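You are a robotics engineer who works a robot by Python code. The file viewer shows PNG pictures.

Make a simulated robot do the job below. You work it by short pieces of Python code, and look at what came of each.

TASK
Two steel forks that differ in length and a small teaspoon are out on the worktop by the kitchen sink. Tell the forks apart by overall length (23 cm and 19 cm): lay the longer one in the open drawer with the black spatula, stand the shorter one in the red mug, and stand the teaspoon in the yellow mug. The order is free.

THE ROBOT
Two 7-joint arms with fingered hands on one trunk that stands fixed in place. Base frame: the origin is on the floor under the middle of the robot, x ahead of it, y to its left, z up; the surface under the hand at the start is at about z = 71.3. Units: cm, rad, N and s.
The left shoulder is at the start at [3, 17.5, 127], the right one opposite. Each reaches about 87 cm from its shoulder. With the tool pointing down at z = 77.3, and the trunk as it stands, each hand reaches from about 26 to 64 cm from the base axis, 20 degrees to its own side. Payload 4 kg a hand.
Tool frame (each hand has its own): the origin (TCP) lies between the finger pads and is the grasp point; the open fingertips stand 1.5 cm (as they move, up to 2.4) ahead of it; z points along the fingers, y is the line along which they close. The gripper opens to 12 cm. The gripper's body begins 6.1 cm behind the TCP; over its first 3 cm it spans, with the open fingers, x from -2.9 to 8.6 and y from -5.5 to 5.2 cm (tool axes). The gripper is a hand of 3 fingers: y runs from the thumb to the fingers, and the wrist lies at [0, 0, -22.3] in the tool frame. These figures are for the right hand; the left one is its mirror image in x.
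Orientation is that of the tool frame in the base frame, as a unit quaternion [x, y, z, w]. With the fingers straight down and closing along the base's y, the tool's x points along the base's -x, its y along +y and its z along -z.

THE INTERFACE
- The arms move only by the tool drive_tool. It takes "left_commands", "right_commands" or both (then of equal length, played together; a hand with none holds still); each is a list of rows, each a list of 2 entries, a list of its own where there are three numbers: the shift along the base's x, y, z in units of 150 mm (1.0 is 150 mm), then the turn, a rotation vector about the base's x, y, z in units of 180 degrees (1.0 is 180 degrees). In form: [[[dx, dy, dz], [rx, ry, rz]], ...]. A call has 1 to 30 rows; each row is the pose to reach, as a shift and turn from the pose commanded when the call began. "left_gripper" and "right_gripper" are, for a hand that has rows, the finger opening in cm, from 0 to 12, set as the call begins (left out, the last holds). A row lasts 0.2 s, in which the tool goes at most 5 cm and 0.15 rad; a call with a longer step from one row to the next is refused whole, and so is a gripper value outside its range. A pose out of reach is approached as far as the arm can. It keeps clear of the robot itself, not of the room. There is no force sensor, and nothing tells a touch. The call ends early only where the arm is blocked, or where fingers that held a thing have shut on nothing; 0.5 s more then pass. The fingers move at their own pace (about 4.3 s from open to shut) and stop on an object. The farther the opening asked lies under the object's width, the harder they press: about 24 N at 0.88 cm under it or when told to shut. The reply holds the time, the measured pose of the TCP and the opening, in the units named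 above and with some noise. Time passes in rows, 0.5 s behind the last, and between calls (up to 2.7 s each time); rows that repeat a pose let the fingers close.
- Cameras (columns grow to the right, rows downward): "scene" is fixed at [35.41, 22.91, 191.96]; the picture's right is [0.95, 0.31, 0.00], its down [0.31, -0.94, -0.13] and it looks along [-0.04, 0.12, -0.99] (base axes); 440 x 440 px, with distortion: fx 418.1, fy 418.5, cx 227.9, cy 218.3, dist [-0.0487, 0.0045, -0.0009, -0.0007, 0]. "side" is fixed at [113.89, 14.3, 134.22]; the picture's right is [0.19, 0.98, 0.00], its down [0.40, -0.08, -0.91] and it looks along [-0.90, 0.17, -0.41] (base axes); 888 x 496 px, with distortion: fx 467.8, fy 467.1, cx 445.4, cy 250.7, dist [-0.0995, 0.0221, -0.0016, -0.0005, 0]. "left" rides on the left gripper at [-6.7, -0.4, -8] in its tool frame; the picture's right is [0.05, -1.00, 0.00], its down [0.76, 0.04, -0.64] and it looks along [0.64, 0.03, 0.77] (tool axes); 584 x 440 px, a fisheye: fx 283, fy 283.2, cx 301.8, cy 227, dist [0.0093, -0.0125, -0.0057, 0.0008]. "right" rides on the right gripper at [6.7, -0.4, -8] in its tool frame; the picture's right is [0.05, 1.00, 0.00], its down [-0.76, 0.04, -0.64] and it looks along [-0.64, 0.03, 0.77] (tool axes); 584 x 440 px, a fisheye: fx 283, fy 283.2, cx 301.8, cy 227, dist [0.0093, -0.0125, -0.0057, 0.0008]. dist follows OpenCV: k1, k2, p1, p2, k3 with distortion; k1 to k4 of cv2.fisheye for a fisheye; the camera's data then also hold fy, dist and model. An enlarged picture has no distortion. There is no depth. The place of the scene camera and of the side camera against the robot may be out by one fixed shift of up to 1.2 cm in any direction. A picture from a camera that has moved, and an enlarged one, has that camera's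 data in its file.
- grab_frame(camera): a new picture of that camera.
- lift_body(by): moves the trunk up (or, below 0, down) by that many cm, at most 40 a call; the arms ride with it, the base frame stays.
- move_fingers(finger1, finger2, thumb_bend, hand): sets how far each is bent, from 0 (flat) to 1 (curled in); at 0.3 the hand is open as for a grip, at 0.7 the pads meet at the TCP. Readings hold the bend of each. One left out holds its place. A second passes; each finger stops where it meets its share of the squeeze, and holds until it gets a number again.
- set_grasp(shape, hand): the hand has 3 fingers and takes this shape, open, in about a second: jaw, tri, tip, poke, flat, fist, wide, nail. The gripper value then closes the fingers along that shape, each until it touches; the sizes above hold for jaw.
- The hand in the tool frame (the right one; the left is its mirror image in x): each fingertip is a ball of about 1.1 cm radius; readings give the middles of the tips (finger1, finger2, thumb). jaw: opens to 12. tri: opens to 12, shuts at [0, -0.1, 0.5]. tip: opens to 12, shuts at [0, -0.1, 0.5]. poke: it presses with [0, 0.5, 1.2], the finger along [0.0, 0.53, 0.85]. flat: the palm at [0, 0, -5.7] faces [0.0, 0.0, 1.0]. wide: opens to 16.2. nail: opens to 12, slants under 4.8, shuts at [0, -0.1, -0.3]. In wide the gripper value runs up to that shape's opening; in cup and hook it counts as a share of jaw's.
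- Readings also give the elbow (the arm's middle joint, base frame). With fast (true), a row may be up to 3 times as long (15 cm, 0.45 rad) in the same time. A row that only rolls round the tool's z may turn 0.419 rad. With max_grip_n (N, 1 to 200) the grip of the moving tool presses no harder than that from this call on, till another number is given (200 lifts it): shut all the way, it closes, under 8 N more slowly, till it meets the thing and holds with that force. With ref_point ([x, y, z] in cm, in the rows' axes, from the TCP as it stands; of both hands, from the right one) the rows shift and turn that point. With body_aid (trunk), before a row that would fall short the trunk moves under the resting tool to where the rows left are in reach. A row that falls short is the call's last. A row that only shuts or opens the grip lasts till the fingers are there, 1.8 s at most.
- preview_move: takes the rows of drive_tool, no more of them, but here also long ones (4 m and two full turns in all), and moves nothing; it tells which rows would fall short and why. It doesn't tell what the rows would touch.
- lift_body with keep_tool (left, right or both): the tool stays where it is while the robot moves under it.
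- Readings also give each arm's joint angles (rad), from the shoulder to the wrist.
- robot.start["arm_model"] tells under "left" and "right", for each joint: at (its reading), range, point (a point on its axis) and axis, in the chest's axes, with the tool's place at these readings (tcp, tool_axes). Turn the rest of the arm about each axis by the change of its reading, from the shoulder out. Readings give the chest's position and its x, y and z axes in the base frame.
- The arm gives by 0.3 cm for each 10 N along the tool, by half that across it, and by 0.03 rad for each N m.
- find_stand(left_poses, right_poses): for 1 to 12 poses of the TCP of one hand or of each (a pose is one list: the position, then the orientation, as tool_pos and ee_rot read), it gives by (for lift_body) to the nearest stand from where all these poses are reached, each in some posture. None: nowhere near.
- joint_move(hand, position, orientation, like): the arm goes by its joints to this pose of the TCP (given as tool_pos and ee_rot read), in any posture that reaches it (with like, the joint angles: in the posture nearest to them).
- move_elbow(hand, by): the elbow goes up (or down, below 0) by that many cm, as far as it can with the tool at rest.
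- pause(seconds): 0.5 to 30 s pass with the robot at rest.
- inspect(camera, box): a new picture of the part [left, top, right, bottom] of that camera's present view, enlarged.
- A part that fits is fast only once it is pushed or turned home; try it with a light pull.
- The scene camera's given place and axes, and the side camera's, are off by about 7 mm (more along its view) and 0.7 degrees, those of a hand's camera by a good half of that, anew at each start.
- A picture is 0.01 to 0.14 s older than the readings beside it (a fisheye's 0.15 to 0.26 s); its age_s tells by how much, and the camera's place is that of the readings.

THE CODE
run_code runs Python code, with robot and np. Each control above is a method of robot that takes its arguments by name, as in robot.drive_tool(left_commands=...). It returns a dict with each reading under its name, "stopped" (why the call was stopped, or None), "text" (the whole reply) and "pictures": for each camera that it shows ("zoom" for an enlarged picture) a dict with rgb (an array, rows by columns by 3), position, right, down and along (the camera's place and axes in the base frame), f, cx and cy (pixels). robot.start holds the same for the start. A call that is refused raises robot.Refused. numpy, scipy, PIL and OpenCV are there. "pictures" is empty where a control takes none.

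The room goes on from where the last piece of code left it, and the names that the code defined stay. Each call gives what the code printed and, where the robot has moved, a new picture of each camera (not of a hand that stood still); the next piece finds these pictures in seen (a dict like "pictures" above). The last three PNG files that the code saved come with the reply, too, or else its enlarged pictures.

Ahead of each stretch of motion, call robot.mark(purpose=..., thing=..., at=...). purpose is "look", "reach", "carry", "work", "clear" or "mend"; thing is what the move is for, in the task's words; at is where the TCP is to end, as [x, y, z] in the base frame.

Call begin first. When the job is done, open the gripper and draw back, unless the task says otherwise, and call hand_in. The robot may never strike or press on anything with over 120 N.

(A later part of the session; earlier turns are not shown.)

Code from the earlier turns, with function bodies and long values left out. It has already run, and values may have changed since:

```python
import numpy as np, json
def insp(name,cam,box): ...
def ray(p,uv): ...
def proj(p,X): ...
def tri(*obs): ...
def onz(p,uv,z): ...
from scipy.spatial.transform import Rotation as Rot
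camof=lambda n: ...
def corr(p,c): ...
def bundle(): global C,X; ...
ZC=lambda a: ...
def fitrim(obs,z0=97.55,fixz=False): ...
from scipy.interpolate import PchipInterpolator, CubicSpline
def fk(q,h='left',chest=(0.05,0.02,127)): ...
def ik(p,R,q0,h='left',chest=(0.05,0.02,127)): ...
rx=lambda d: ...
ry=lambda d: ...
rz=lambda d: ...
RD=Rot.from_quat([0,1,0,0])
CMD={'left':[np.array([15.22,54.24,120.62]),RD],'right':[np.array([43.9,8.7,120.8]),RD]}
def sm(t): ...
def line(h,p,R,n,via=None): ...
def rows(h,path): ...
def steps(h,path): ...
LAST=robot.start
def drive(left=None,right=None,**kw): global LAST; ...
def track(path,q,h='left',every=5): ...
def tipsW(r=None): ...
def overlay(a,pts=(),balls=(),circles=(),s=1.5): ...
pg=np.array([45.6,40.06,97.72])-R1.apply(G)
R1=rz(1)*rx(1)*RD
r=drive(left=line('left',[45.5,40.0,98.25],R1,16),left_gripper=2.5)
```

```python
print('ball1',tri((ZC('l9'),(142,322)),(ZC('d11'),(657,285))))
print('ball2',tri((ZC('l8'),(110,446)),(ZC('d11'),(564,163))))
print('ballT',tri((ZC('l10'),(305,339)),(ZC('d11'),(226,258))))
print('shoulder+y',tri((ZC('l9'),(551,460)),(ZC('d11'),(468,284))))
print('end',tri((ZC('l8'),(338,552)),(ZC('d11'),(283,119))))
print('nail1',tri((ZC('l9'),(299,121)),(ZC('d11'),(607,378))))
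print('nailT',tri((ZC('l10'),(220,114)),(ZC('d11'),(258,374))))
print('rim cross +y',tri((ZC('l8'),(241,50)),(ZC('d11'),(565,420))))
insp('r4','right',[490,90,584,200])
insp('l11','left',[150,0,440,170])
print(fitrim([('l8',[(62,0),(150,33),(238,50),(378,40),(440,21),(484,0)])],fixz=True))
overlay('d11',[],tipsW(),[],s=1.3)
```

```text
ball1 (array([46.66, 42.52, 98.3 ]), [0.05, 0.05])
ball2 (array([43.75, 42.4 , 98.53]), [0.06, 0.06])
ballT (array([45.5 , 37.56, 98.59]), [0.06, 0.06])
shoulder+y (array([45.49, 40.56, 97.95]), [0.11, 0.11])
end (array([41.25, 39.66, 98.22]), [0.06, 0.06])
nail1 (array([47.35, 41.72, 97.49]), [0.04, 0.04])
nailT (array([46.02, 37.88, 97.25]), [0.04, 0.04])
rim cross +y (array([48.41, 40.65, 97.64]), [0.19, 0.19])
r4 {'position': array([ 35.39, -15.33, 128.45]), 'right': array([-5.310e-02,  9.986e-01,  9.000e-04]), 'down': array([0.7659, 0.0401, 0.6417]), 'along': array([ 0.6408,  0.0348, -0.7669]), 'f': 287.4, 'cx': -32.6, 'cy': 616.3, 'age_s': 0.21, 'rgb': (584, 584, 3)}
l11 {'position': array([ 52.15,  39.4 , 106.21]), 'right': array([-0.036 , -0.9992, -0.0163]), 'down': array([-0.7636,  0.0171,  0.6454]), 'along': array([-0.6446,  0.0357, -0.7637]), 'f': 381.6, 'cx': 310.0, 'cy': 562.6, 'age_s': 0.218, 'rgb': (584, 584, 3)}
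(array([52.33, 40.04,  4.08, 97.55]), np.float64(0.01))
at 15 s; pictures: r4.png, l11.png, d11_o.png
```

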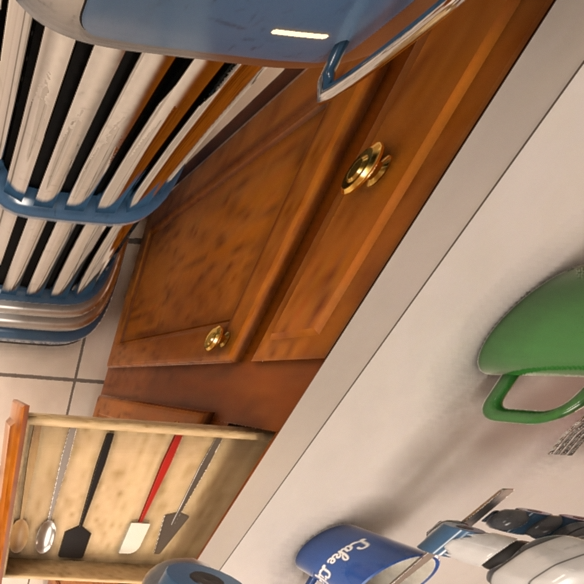

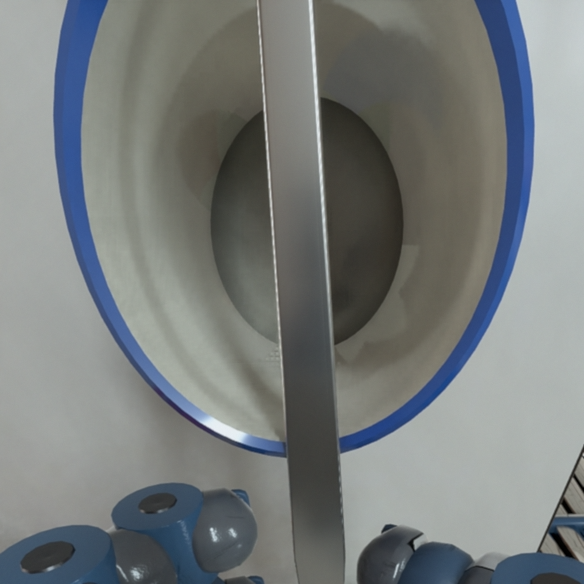

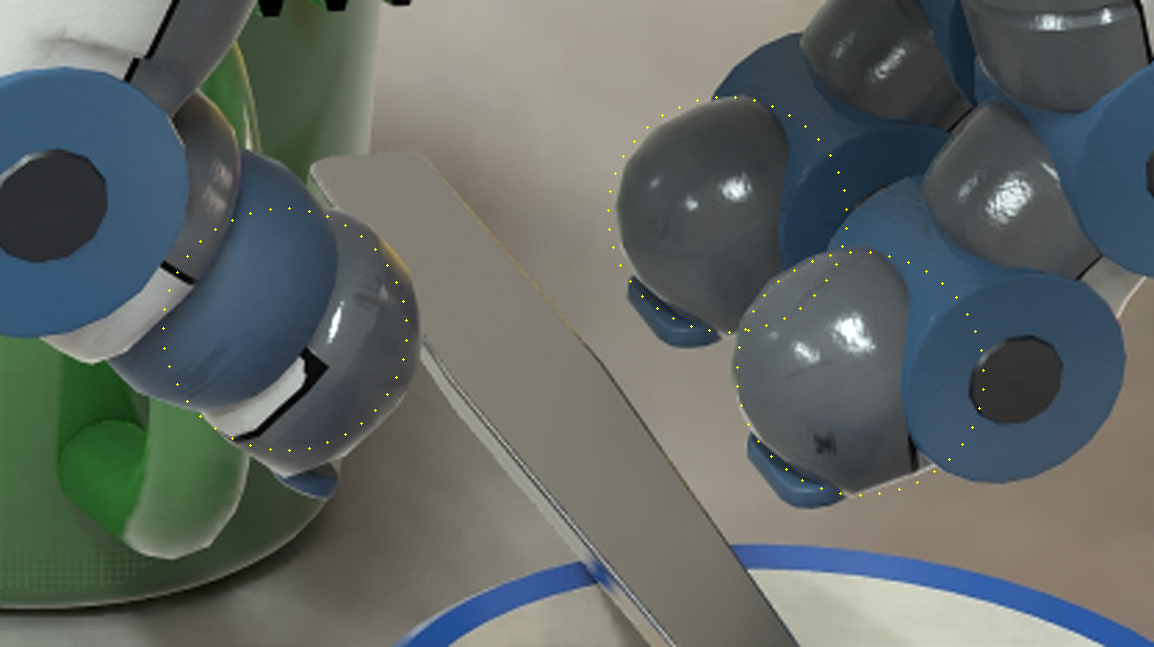

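```python
R1=rz(1.5)*rx(6)*RD
robot.mark(purpose='reach',thing='the longer fork',at=[45.7,39.9,98.0])
r=drive(left=line('left',[45.7,39.9,98.03],R1,3))
r=drive(left=[tuple(CMD['left'])],left_gripper=0,max_grip_n=5)
print(tipsW().round(2))
insp('l12','left',[220,140,380,300]);insp('d12','side',[480,245,580,350]);insp('d13','side',[495,262,545,292])
```

```text
stopped None t 15.8 cmd [45.7  39.9  98.03] [-0.013  0.999  0.052 -0.001]
  left_tool_pos [45.8, 40.02, 97.99]
  left_ee_rot [-0.011, 0.999, 0.05, -0.001]
  left_gripper_width 2.48
  left_bend [0.72, 0.73, 0.55]
  left_fingertips [[-1.54, 2.38, -0.26], [1.51, 2.26, -0.4], [0.0, -2.58, -0.52]]
  left_joint angles [0.518, 0.754, 0.08, 1.695, -0.815, 0.651, 1.778]
  left_elbow [25.28, 36.57, 143.32]
  chest position [0.09, 0.04, 126.99]
stopped None t 17.3 cmd [45.7  39.9  98.03] [-0.013  0.999  0.052 -0.001]
  left_tool_pos [45.71, 39.88, 98.18]
  left_ee_rot [-0.012, 0.999, 0.05, -0.001]
  left_gripper_width 0.71
  left_bend [0.77, 0.77, 0.62]
  left_fingertips [[-1.48, 1.47, -0.24], [1.46, 1.54, -0.25], [-0.06, -1.6, -0.5]]
  left_joint angles [0.518, 0.752, 0.08, 1.695, -0.813, 0.653, 1.778]
  left_elbow [25.26, 36.55, 143.39]
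  chest position [0.04, 0.02, 126.99]
[[47.16 41.35 98.56]
 [44.21 41.35 98.58]
 [45.81 38.24 98.52]]
l12 {'position': array([ 52.45,  38.74, 106.21]), 'right': array([-0.0292, -0.9944, -0.1014]), 'down': array([-0.7633, -0.0434,  0.6447]), 'along': array([-0.6454,  0.0962, -0.7577]), 'f': 973.3, 'cx': 298.9, 'cy': 318.6, 'age_s': 0.193, 'rgb': (584, 584, 3)}
d12 {'position': array([113.89,  14.3 , 134.22]), 'right': array([0.1879, 0.9822, 0.    ]), 'down': array([ 0.3978, -0.0761, -0.9143]), 'along': array([-0.898 ,  0.1718, -0.4051]), 'f': 2186.2, 'cx': 44.0, 'cy': 26.6, 'age_s': 0.031, 'rgb': (498, 888, 3)}
d13 {'position': array([113.89,  14.3 , 134.22]), 'right': array([0.1879, 0.9822, 0.    ]), 'down': array([ 0.3978, -0.0761, -0.9143]), 'along': array([-0.898 ,  0.1718, -0.4051]), 'f': 6698.9, 'cx': -629.4, 'cy': -130.4, 'age_s': 0.031, 'rgb': (498, 888, 3)}
at 17 s; pictures: scene, left, side, l12.png, d12.png, d13.png
```

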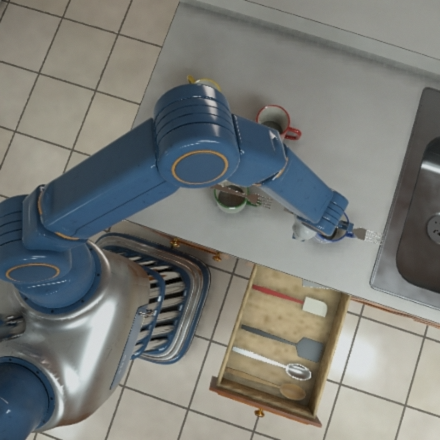

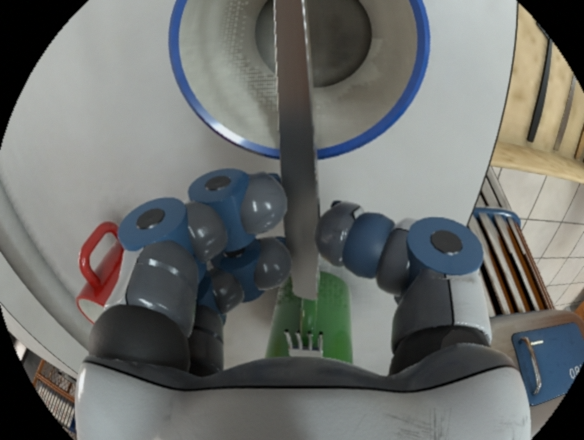

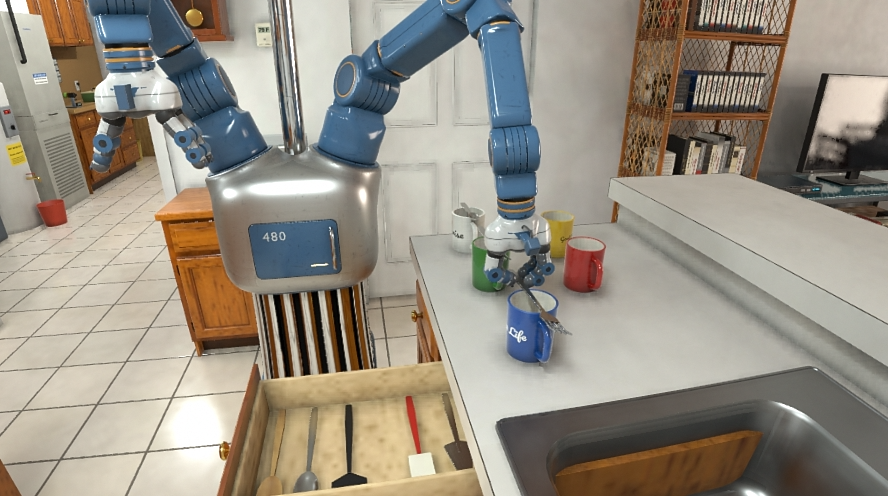

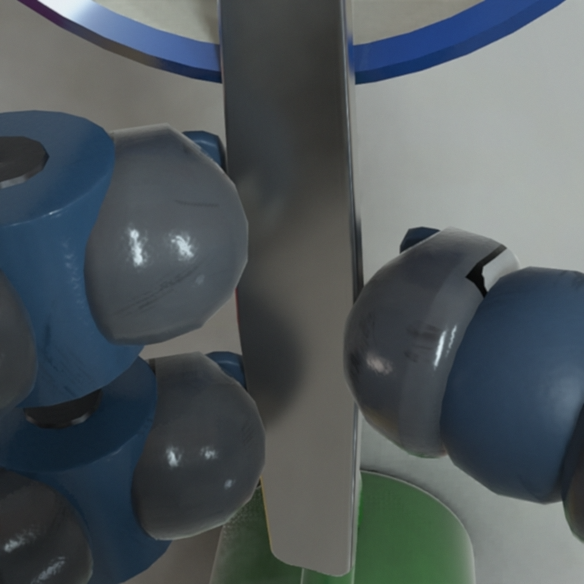

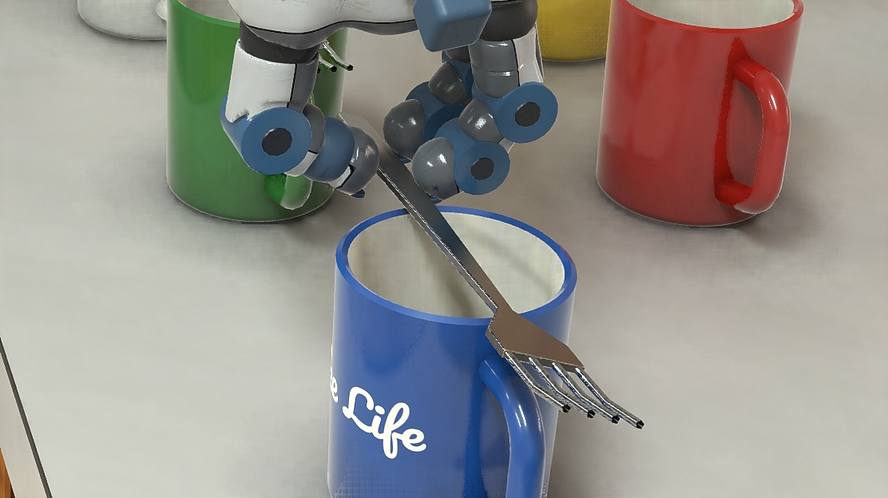

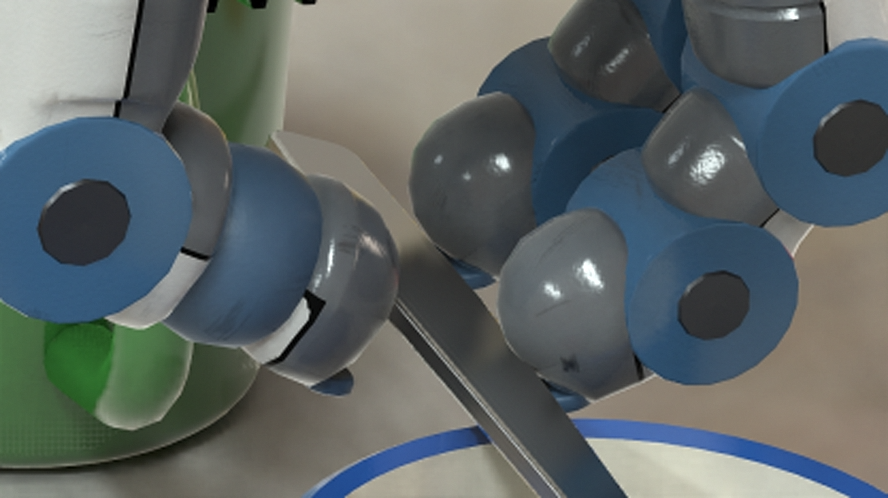

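```python
robot.mark(purpose='carry',thing='the longer fork',at=[46.4,15.2,73])
p=CMD['left'][0]
r=drive(left=[(p+[0,0,dz],R1) for dz in (0.5,1.2,1.8)])
print(tipsW().round(2))
insp('l13','left',[220,140,380,300]);insp('d14','side',[480,245,580,350]);insp('d15','side',[495,252,545,282])
```

```text
stopped None t 18.4 cmd [45.7  39.9  99.83] [-0.013  0.999  0.052 -0.001]
  left_tool_pos [45.72, 39.79, 99.85]
  left_ee_rot [-0.011, 0.999, 0.049, -0.001]
  left_gripper_width 0.59
  left_bend [0.78, 0.77, 0.63]
  left_fingertips [[-1.4, 1.23, -0.33], [1.63, 1.48, -0.26], [0.05, -1.56, -0.54]]
  left_joint angles [0.515, 0.712, 0.091, 1.709, -0.792, 0.679, 1.761]
  left_elbow [24.04, 36.72, 144.05]
  chest position [0.09, 0.03, 126.99]
[[ 47.09  41.01 100.3 ]
 [ 44.06  41.2  100.26]
 [ 45.71  38.18 100.23]]
l13 {'position': array([ 52.46,  38.69, 107.82]), 'right': array([-0.0329, -0.9946, -0.0986]), 'down': array([-0.762 , -0.0388,  0.6464]), 'along': array([-0.6467,  0.0965, -0.7566]), 'f': 973.3, 'cx': 298.9, 'cy': 318.6, 'age_s': 0.212, 'rgb': (584, 584, 3)}
d14 {'position': array([113.89,  14.3 , 134.22]), 'right': array([0.1879, 0.9822, 0.    ]), 'down': array([ 0.3978, -0.0761, -0.9143]), 'along': array([-0.898 ,  0.1718, -0.4051]), 'f': 2186.2, 'cx': 44.0, 'cy': 26.6, 'age_s': 0.05, 'rgb': (498, 888, 3)}
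d15 {'position': array([113.89,  14.3 , 134.22]), 'right': array([0.1879, 0.9822, 0.    ]), 'down': array([ 0.3978, -0.0761, -0.9143]), 'along': array([-0.898 ,  0.1718, -0.4051]), 'f': 6698.9, 'cx': -628.7, 'cy': 13.3, 'age_s': 0.05, 'rgb': (498, 888, 3)}
at 18 s; pictures: scene, left, side, l13.png, d14.png, d15.png
```

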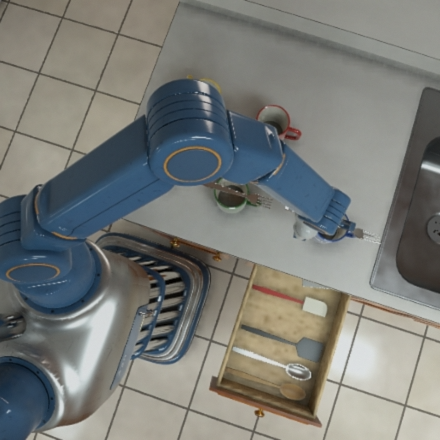

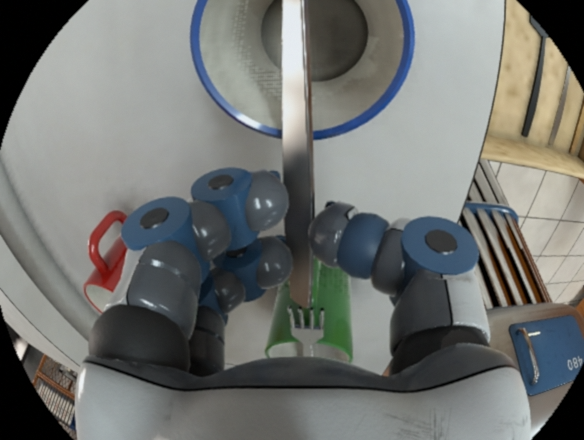

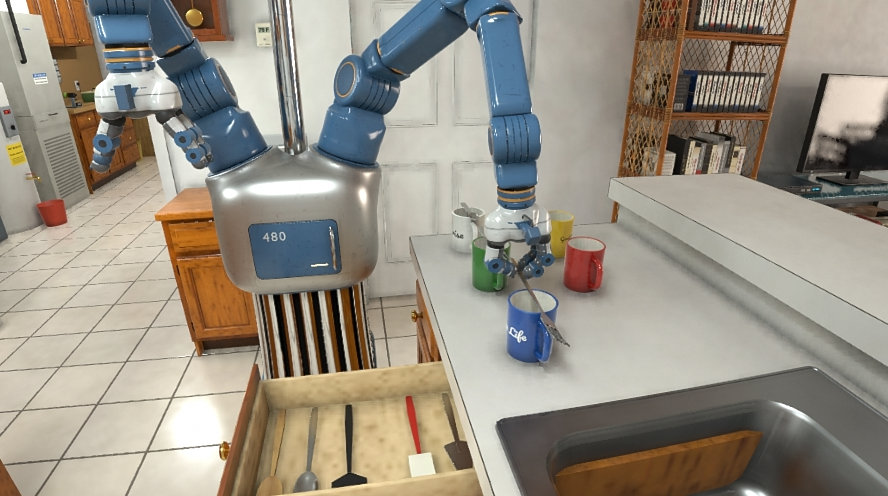

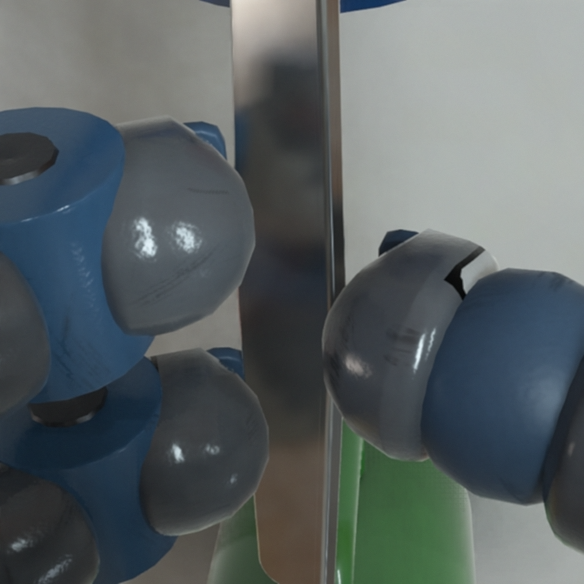

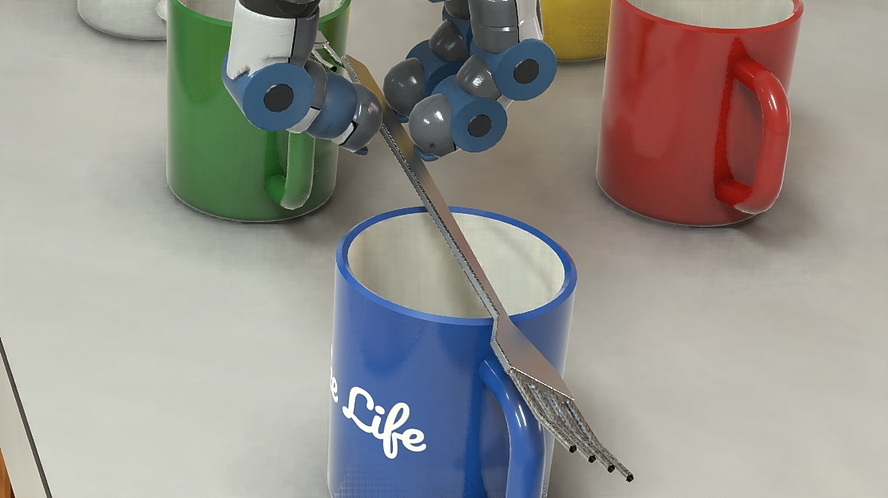

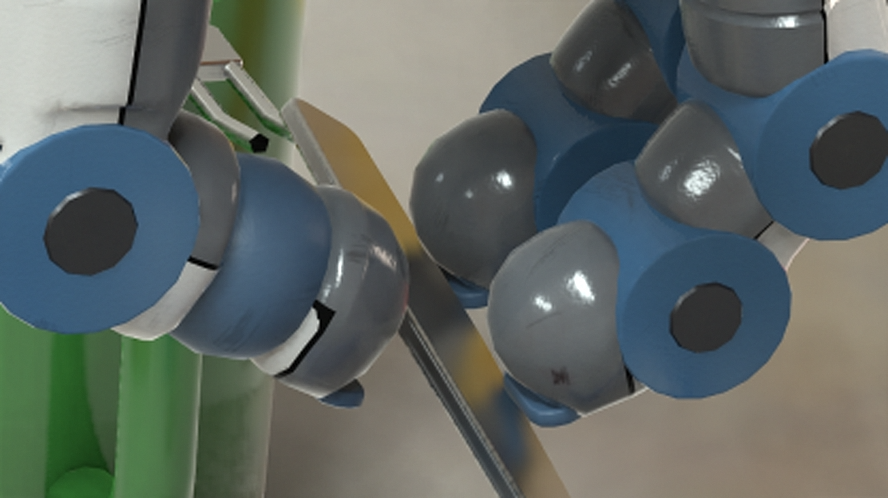

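```python
robot.mark(purpose='mend',thing='the longer fork',at=[45.7,39.9,98.1])
r=drive(left=line('left',[45.7,39.9,98.3],R1,3))
r=drive(left=[tuple(CMD['left'])],left_gripper=3.0,max_grip_n=20)
print(tipsW().round(2))
insp('l14','left',[220,140,380,300]);insp('d16','side',[480,245,580,350])
R2=rx(88)*RD
pp=line('left',[45.6,40.2,98.0],R2,18);print(steps('left',pp))
q=track(pp,np.array(LAST['left_joint angles']),every=3)
print(robot.preview_move(left_commands=rows('left',pp))['text'])
save=list(CMD['left']);CMD['left']=list(pp[-1])
for nm,p,R in [('over drawer',[46.2,17,101],R2),('mid',[46.2,15.2,85],rx(60)*RD),('drawer',[46.2,15.2,73.3],rx(30)*RD)]:
    print(nm);p2=line('left',p,R,8);q=track(p2,q,every=8);CMD['left']=list(p2[-1])
CMD['left']=save
```

```text
stopped None t 19.3 cmd [45.7 39.9 98.3] [-0.013  0.999  0.052 -0.001]
  left_tool_pos [45.71, 39.77, 98.34]
  left_ee_rot [-0.012, 0.999, 0.05, 0.0]
  left_gripper_width 0.52
  left_bend [0.8, 0.79, 0.63]
  left_fingertips [[-1.47, 1.01, -0.53], [1.59, 1.21, -0.53], [-0.03, -1.29, -0.61]]
  left_joint angles [0.511, 0.745, 0.073, 1.7, -0.806, 0.651, 1.775]
  left_elbow [25.26, 36.37, 143.32]
  chest position [0.05, 0.03, 126.99]
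stopped None t 20.6 cmd [45.7 39.9 98.3] [-0.013  0.999  0.052 -0.001]
  left_tool_pos [45.65, 39.76, 98.37]
  left_ee_rot [-0.011, 0.999, 0.05, -0.001]
  left_gripper_width 3.13
  left_bend [0.64, 0.66, 0.53]
  left_fingertips [[-1.53, 2.79, -0.31], [1.46, 2.59, -0.24], [0.05, -2.71, -0.49]]
  left_joint angles [0.511, 0.745, 0.073, 1.7, -0.806, 0.651, 1.775]
  left_elbow [25.26, 36.37, 143.32]
  chest position [0.06, 0.02, 126.99]
[[47.12 42.54 98.96]
 [44.13 42.28 98.87]
 [45.66 37.01 98.59]]
l14 {'position': array([ 52.41,  38.71, 106.21]), 'right': array([-0.0319, -0.9945, -0.0993]), 'down': array([-0.7617, -0.0401,  0.6467]), 'along': array([-0.6472,  0.0963, -0.7561]), 'f': 973.3, 'cx': 298.9, 'cy': 318.6, 'age_s': 0.202, 'rgb': (584, 584, 3)}
d16 {'position': array([113.89,  14.3 , 134.22]), 'right': array([0.1879, 0.9822, 0.    ]), 'down': array([ 0.3978, -0.0761, -0.9143]), 'along': array([-0.898 ,  0.1718, -0.4051]), 'f': 2186.2, 'cx': 44.0, 'cy': 26.6, 'age_s': 0.04, 'rgb': (498, 888, 3)}
(np.float64(0.04), 0.119)
2 [45.7 39.9 98.3] [ 0.39  0.75 -0.04  1.74 -0.93  0.62  1.95] 0.0 elbow [ 26.  34. 144.] wrist [ 46.  35. 120.]
5 [45.7 40.  98.2] [ 0.14  0.83 -0.25  1.8  -1.21  0.65  2.35] 0.0 elbow [ 29.  29. 144.] wrist [ 46.  30. 118.]
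8 [45.7 40.  98.2] [-0.06  1.   -0.39  1.81 -1.42  0.84  2.72] 0.0 elbow [ 33.  22. 141.] wrist [ 46.  24. 113.]
11 [45.6 40.1 98.1] [-0.17  1.23 -0.48  1.72 -1.45  1.08  2.89] 0.0 elbow [ 35.  17. 136.] wrist [ 46.  20. 107.]
14 [45.6 40.2 98. ] [-0.19  1.43 -0.53  1.6  -1.41  1.28  2.94] 0.0 elbow [ 36.  14. 130.] wrist [ 46.  18. 101.]
17 [45.6 40.2 98. ] [-0.19  1.5  -0.56  1.53 -1.4   1.36  2.94] 0.0 elbow [ 36.  13. 128.] wrist [46. 18. 99.]
every row is in reach
left fingertips at the last pose, as now bent (base frame): [[47.1, 40.0, 100.7], [44.1, 39.9, 100.6], [45.6, 39.6, 95.3]]
over drawer
7 [ 46.2  17.  101. ] [-0.5   1.58 -0.3   1.32 -1.12  1.73  2.79] 0.0 elbow [ 33.   2. 129.] wrist [ 46.  -5. 102.]
mid
7 [46.2 15.2 85. ] [-0.34  1.71 -0.17  1.17 -1.13  1.35  2.83] 0.0 elbow [ 34.   5. 123.] wrist [46. -4. 96.]
drawer
7 [46.2 15.2 73.3] [-0.09  1.71 -0.1   1.2  -1.24  0.83  2.81] 0.0 elbow [ 35.  12. 120.] wrist [46.  4. 93.]
at 21 s; pictures: scene, left, side, l14.png, d16.png
```

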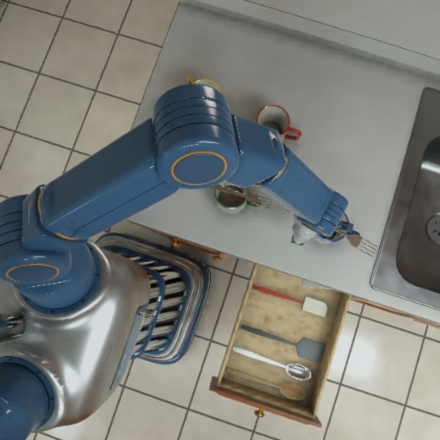

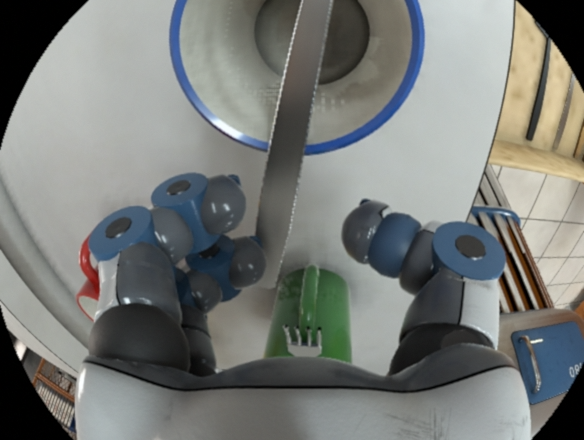

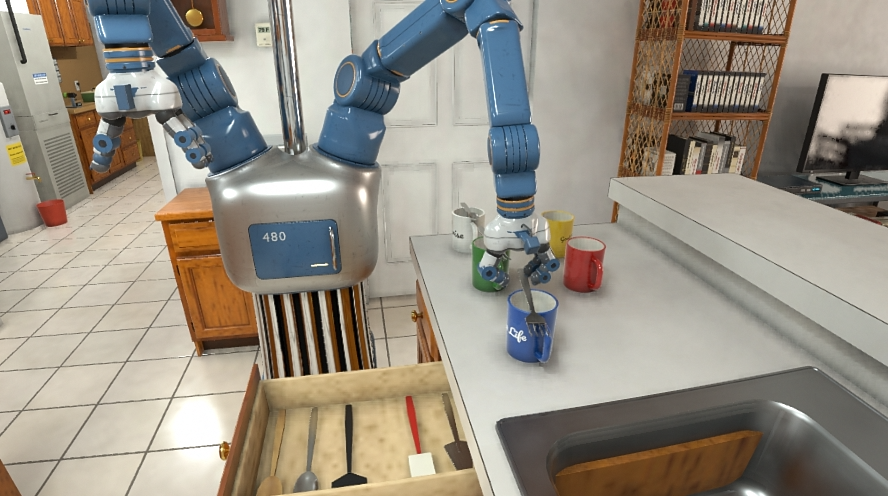

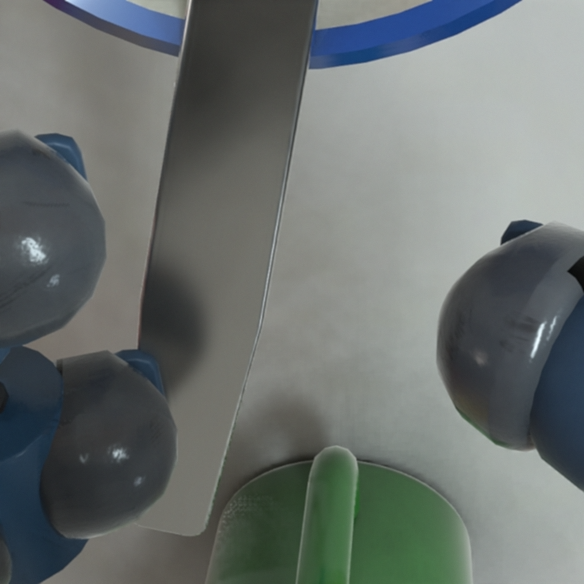

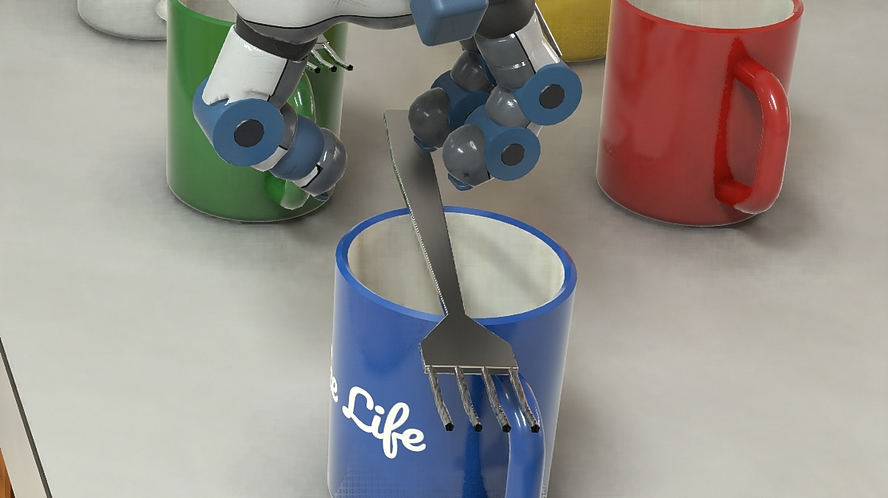

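```python
print([onz(ZC('l14'),uv,97.98) for uv in [(207,532),(142,310),(263,330),(180,55),(310,68)]])
e=onz(ZC('d16'),(399,110),98.02);n=onz(ZC('d16'),(456,316),97.93);print(e,n, onz(ZC('d16'),(449,426),98.2),onz(ZC('d16'),(535,428),98.2))
print(tri((ZC('l14'),(207,534)),(ZC('d16'),(385,110))),tri((ZC('l14'),(263,330)),(ZC('d16'),(395,168))))
insp('s7','scene',[300,195,390,275])
print(fitrim([('d16',[(335,254),(576,272),(448,206),(460,325)])],fixz=True,z0=97.65))
```

```text
[array([41.23, 41.47, 97.98]), array([45.39, 41.85, 97.98]), array([45.15, 40.43, 97.98]), array([48.58, 41.04, 97.98]), array([48.47, 39.8 , 97.98])]
[41.55 41.9  98.02] [56.22 38.73 97.93] [62.47 36.15 98.2 ] [63.03 38.59 98.2 ]
(array([40.92, 41.55, 97.77]), [0.02, 0.02]) (array([44.54, 40.66, 97.2 ]), [0.11, 0.11])
s7 {'position': array([ 35.41,  22.91, 191.96]), 'right': array([0.9493, 0.3144, 0.    ]), 'down': array([ 0.3119, -0.9416, -0.1273]), 'along': array([-0.04  ,  0.1208, -0.9919]), 'f': 2012.6, 'cx': -347.8, 'cy': 138.4, 'age_s': 0.04, 'rgb': (440, 440, 3)}
(array([52.48, 40.1 ,  4.03, 97.65]), np.float64(0.02))
at 21 s; pictures: s7.png
```

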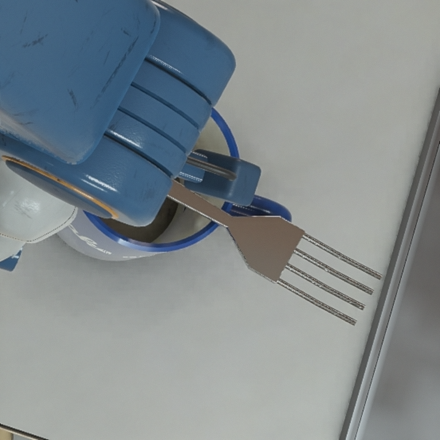

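```python
GN=np.array([0,-0.05,-0.37])
def gpath(keys,n,g=GN):
    # keys: list of (t, pinch point, rotation); smooth path through them from the commanded pose
    p0,R0=CMD['left'];ts=[0]+[k[0] for k in keys]
    P=np.array([p0+R0.apply(g)]+[k[1] for k in keys],float)
    Q=[R0.as_quat()]
    for k in keys:
        qq=k[2].as_quat();Q.append(qq if qq@Q[-1]>0 else -qq)
    T=np.r_[-1,ts,2]
    fp=PchipInterpolator(T,np.vstack([P[:1],P,P[-1:]]));fq=PchipInterpolator(T,np.array([Q[0]]+Q+[Q[-1]]))
    out=[]
    for i in range(1,n+1):
        R=Rot.from_quat(fq(i/n));out.append((fp(i/n)-R.apply(g),R))
    return out
R2=rz(-12.3)*rx(87)*RD
g2=np.array([45.5,41.08,98.0])
pp=gpath([(0.25,g2+[0,0,0.2],rz(-8)*rx(22)*RD),(1,g2,R2)],15);print(steps('left',pp))
q=track(pp,np.array(LAST['left_joint angles']),every=3)
print(robot.preview_move(left_commands=rows('left',pp))['text'])
```

```text
(np.float64(0.53), 0.137)
2 [45.5 41.1 97.9] [ 0.32  0.76 -0.13  1.79 -1.12  0.56  2.01] 0.0 elbow [ 27.  33. 144.] wrist [ 45.  34. 119.]
5 [45.5 41.3 97.9] [ 0.08  0.85 -0.32  1.89 -1.57  0.63  2.58] 0.0 elbow [ 30.  27. 144.] wrist [ 43.  29. 116.]
8 [45.6 41.4 97.9] [-0.06  1.07 -0.41  1.9  -1.79  0.96  2.98] 0.0 elbow [ 34.  22. 139.] wrist [ 42.  23. 110.]
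11 [45.6 41.4 98. ] [ 0.21  1.23 -0.07  1.8  -2.02  1.6   3.  ] 0.0 elbow [ 35.  27. 132.] wrist [ 41.  20. 102.]
14 [45.6 41.4 98. ] [ 0.26  1.32 -0.04  1.73 -2.08  1.78  3.  ] 0.0 elbow [ 35.  27. 129.] wrist [41. 20. 99.]
every row is in reach
left fingertips at the last pose, as now bent (base frame): [[47.0, 41.0, 100.7], [44.0, 41.5, 100.6], [45.4, 40.8, 95.3]]
at 21 s; pictures: scene, side
```

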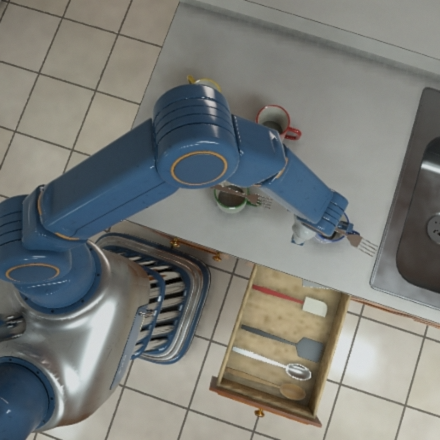

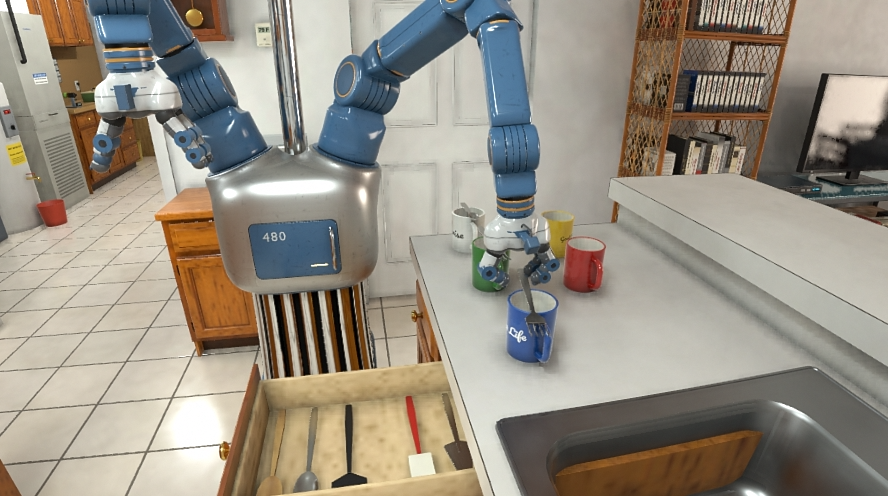

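```python
robot.mark(purpose='reach',thing='the longer fork',at=pp[-1][0].round(1).tolist())
r=drive(left=pp,right=line('right',[38,-30,120.8],RD,15),left_gripper=4.0)
print(tipsW().round(2))
insp('l15','left',[200,110,400,330]);insp('d17','side',[460,245,580,350])
```

```text
stopped None t 24.2 cmd [45.58 41.44 98.03] [0.078 0.721 0.684 0.074]
  left_tool_pos [45.67, 41.53, 98.03]
  left_ee_rot [0.078, 0.723, 0.683, 0.074]
  left_gripper_width 3.98
  left_bend [0.61, 0.61, 0.49]
  left_fingertips [[-1.47, 2.93, -0.3], [1.45, 3.01, -0.27], [0.07, -3.28, -0.49]]
  left_joint angles [0.232, 1.318, -0.075, 1.731, -2.058, 1.751, 3.012]
  left_elbow [35.19, 26.65, 129.47]
  chest position [0.06, 0.06, 127.0]
[[ 47.08  41.09 100.97]
 [ 44.23  41.74 101.05]
 [ 45.46  40.88  94.78]]
l15 {'position': array([50.53, 32.15, 98.11]), 'right': array([-0.0653, -0.0424, -0.9969]), 'down': array([-0.8845, -0.4601,  0.0775]), 'along': array([-0.462 ,  0.8868, -0.0075]), 'f': 680.8, 'cx': 297.0, 'cy': 312.4, 'age_s': 0.195, 'rgb': (584, 584, 3)}
d17 {'position': array([113.89,  14.3 , 134.22]), 'right': array([0.1879, 0.9822, 0.    ]), 'down': array([ 0.3978, -0.0761, -0.9143]), 'along': array([-0.898 ,  0.1718, -0.4051]), 'f': 2186.2, 'cx': 90.7, 'cy': 26.6, 'age_s': 0.034, 'rgb': (498, 888, 3)}
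at 24 s; pictures: scene, right, left, side, l15.png, d17.png
```

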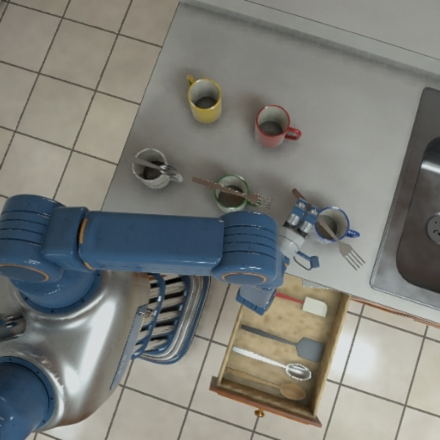

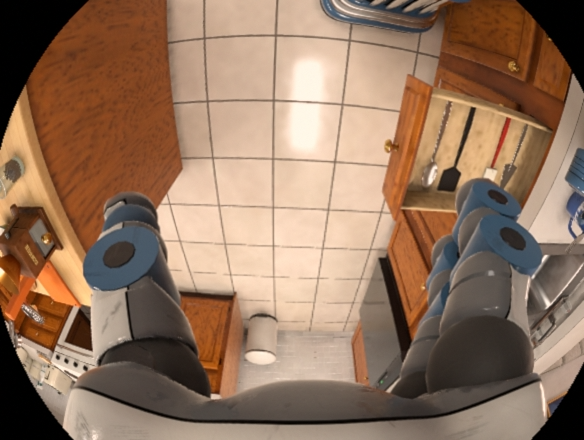

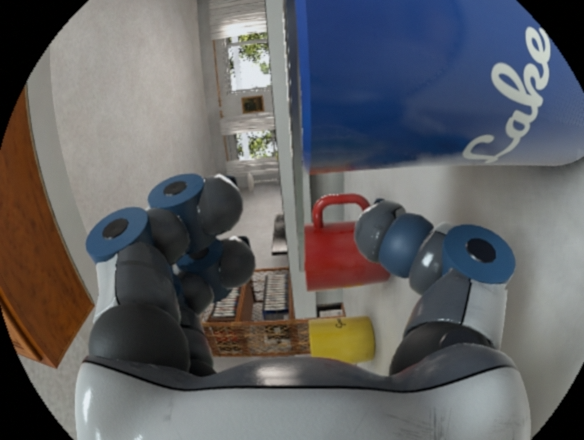

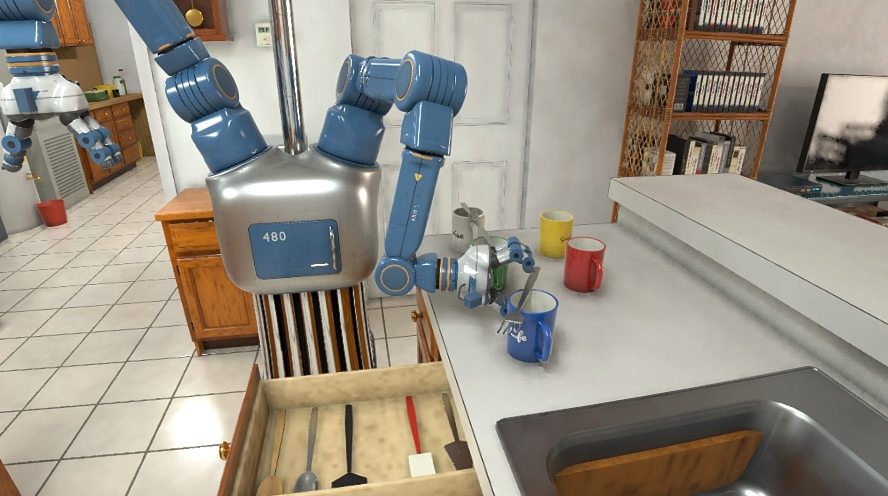

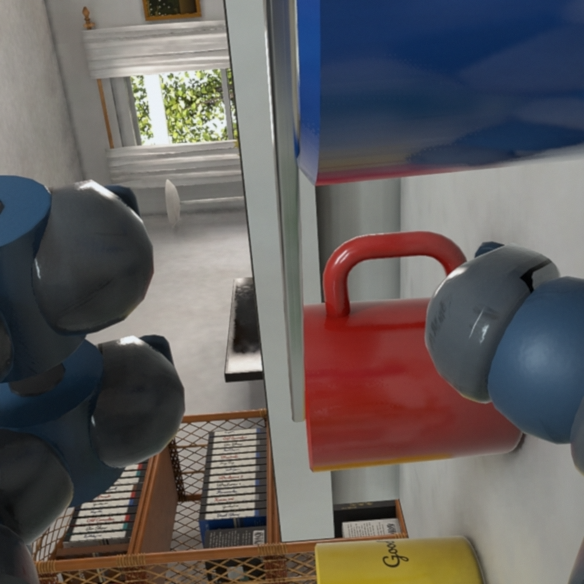

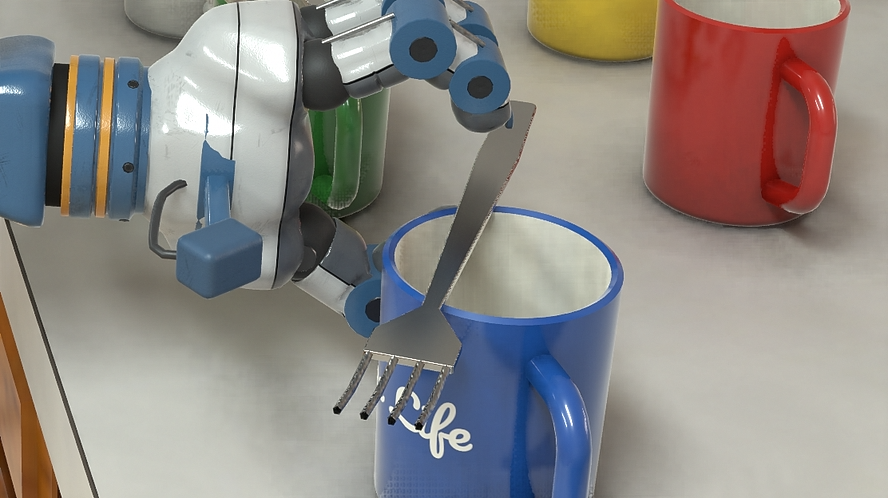

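```python
insp('s8','scene',[280,178,380,278])
print(onz(ZC('d17'),(521,101),98.0),onz(ZC('d17'),(432,305),97.93), onz(ZC('d17'),(337,410),98.2),onz(ZC('d17'),(418,426),98.2))
print(fitrim([('d17',[(382,254),(623,272),(495,206),(507,325)])],fixz=True,z0=97.65))
print(tri((ZC('l15'),(295,421)),(ZC('d17'),(507,100))))
```

```text
s8 {'position': array([ 35.41,  22.91, 191.96]), 'right': array([0.9493, 0.3144, 0.    ]), 'down': array([ 0.3119, -0.9416, -0.1273]), 'along': array([-0.04  ,  0.1208, -0.9919]), 'f': 1816.9, 'cx': -226.6, 'cy': 177.1, 'age_s': 0.033, 'rgb': (440, 440, 3)}
[41.28 45.05 98.  ] [55.14 36.72 97.93] [60.81 31.82 98.2 ] [62.05 33.92 98.2 ]
(array([52.48, 40.11,  4.03, 97.65]), np.float64(0.02))
(array([41.62, 44.26, 98.39]), [0.12, 0.12])
at 24 s; pictures: s8.png
```

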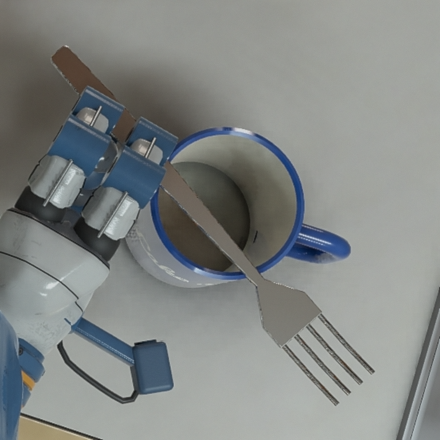

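```python
e=tri((ZC('s8'),(58,51)),(ZC('d17'),(521,101)));n=tri((ZC('s8'),(259,281)),(ZC('d17'),(432,305)))
t1=tri((ZC('s8'),(337,404)),(ZC('d17'),(337,410)));t2=tri((ZC('s8'),(373,372)),(ZC('d17'),(418,426)))
print(e,n,t1,t2)
e=e[0];d=(t1[0]+t2[0])/2-e;print(np.linalg.norm(d));d[2]=0;d/=np.linalg.norm(d);yaw=np.degrees(np.arctan2(d[1],d[0]));print(yaw)
g2=e+4.7*d;g2[2]=98.02;print(g2,np.hypot(*(g2[:2]-[52.46,40.1])))
for yw in (yaw,yaw+4):
    R2=rz(yw)*rx(87)*RD
    pp=gpath([(1,g2,R2)],5);print(steps('left',pp))
    q=track(pp,np.array(LAST['left_joint angles']),every=5)
    print(robot.preview_move(left_commands=rows('left',pp))['text'])
    cam=pp[-1][0]+R2.apply([-6.7,0,-6.1]);print('cam',cam,np.hypot(*(cam[:2]-[52.46,40.1])))
```

```text
(array([41.62, 44.91, 98.17]), [0.0, 0.0]) (array([55.07, 36.72, 97.88]), [0.02, 0.02]) (array([60.58, 31.89, 98.04]), [0.0, 0.0]) (array([61.85, 34.01, 98.06]), [0.02, 0.02])
22.956916713705265
-31.398212485271436
[45.63176514 42.46137989 98.02      ] 7.225019464551698
(np.float64(0.4), 0.099)
4 [45.8 42.8 98.1] [ 0.44  1.26 -0.02  1.94 -2.57  1.85  3.  ] 0.0 elbow [ 33.  33. 129.] wrist [34. 24. 99.]
every row is in reach
left fingertips at the last pose, as now bent (base frame): [[47.0, 41.9, 101.0], [44.5, 43.4, 101.1], [45.5, 42.2, 94.9]]
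cam [48.37088625 34.08879104 98.36981651] 7.270177744248279
(np.float64(0.4), 0.078)
4 [45.8 42.8 98.1] [ 0.41  1.27 -0.01  1.9  -2.48  1.84  3.  ] 0.0 elbow [ 33.  32. 129.] wrist [36. 23. 99.]
every row is in reach
left fingertips at the last pose, as now bent (base frame): [[47.1, 42.0, 101.0], [44.4, 43.4, 101.1], [45.5, 42.2, 94.9]]
cam [48.94825616 34.30025768 98.36981651] 6.780070488025546
at 24 s; pictures: scene, side
```

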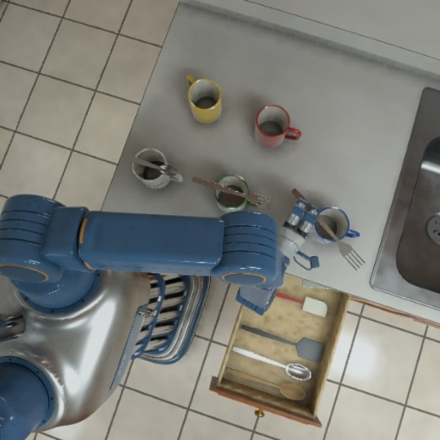

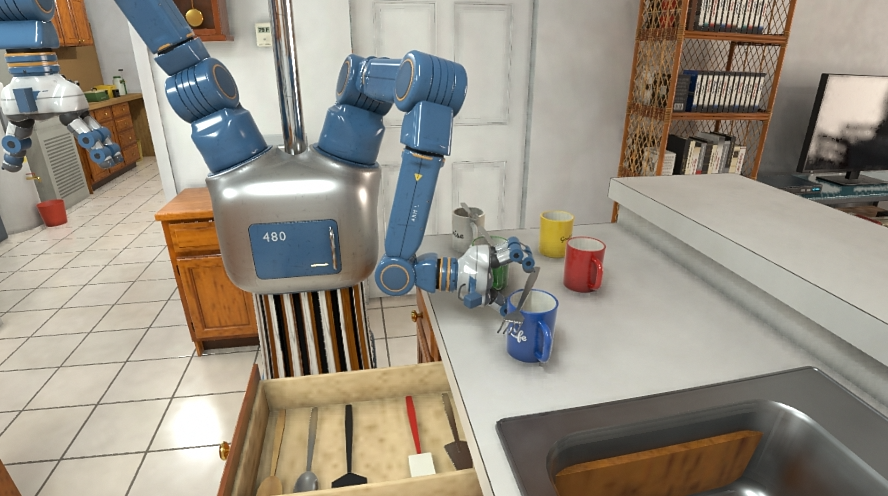

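```python
g2=e+5.0*d;g2[2]=98.05
R2=rz(-30.5)*rx(87)*RD
pp=gpath([(1,g2,R2)],5)
robot.mark(purpose='reach',thing='the longer fork',at=pp[-1][0].round(1).tolist())
r=drive(left=pp,left_gripper=2.0)
T=tipsW();print(T.round(2),'lateral',((T-e)@np.cross([0,0,1],d)).round(2))
insp('l16','left',[200,110,400,330]);insp('d18','side',[460,245,580,350]);insp('s9','scene',[280,178,380,278])
```

```text
stopped None t 25.7 cmd [46.08 42.63 98.08] [0.191 0.7   0.664 0.181]
  left_tool_pos [45.91, 42.54, 97.96]
  left_ee_rot [0.192, 0.701, 0.662, 0.181]
  left_gripper_width 1.99
  left_bend [0.75, 0.75, 0.58]
  left_fingertips [[-1.54, 1.95, -0.38], [1.55, 2.05, -0.46], [-0.03, -1.99, -0.61]]
  left_joint angles [0.407, 1.257, -0.038, 1.929, -2.525, 1.829, 3.018]
  left_elbow [32.81, 32.15, 129.02]
  chest position [0.06, 0.02, 126.98]
[[ 47.1   41.53  99.93]
 [ 44.4   43.03 100.03]
 [ 45.57  41.9   96.01]] lateral [-0.03 -0.15 -0.51]
l16 {'position': array([47.71, 32.11, 98.24]), 'right': array([-0.0766, -0.0222, -0.9968]), 'down': array([-0.9834, -0.163 ,  0.0793]), 'along': array([-0.1642,  0.9863, -0.0094]), 'f': 680.8, 'cx': 297.0, 'cy': 312.4, 'age_s': 0.216, 'rgb': (584, 584, 3)}
d18 {'position': array([113.89,  14.3 , 134.22]), 'right': array([0.1879, 0.9822, 0.    ]), 'down': array([ 0.3978, -0.0761, -0.9143]), 'along': array([-0.898 ,  0.1718, -0.4051]), 'f': 2186.2, 'cx': 90.7, 'cy': 26.6, 'age_s': 0.055, 'rgb': (498, 888, 3)}
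s9 {'position': array([ 35.41,  22.91, 191.96]), 'right': array([0.9493, 0.3144, 0.    ]), 'down': array([ 0.3119, -0.9416, -0.1273]), 'along': array([-0.04  ,  0.1208, -0.9919]), 'f': 1816.9, 'cx': -226.6, 'cy': 177.1, 'age_s': 0.021, 'rgb': (440, 440, 3)}
at 26 s; pictures: scene, left, side, l16.png, d18.png, s9.png
```

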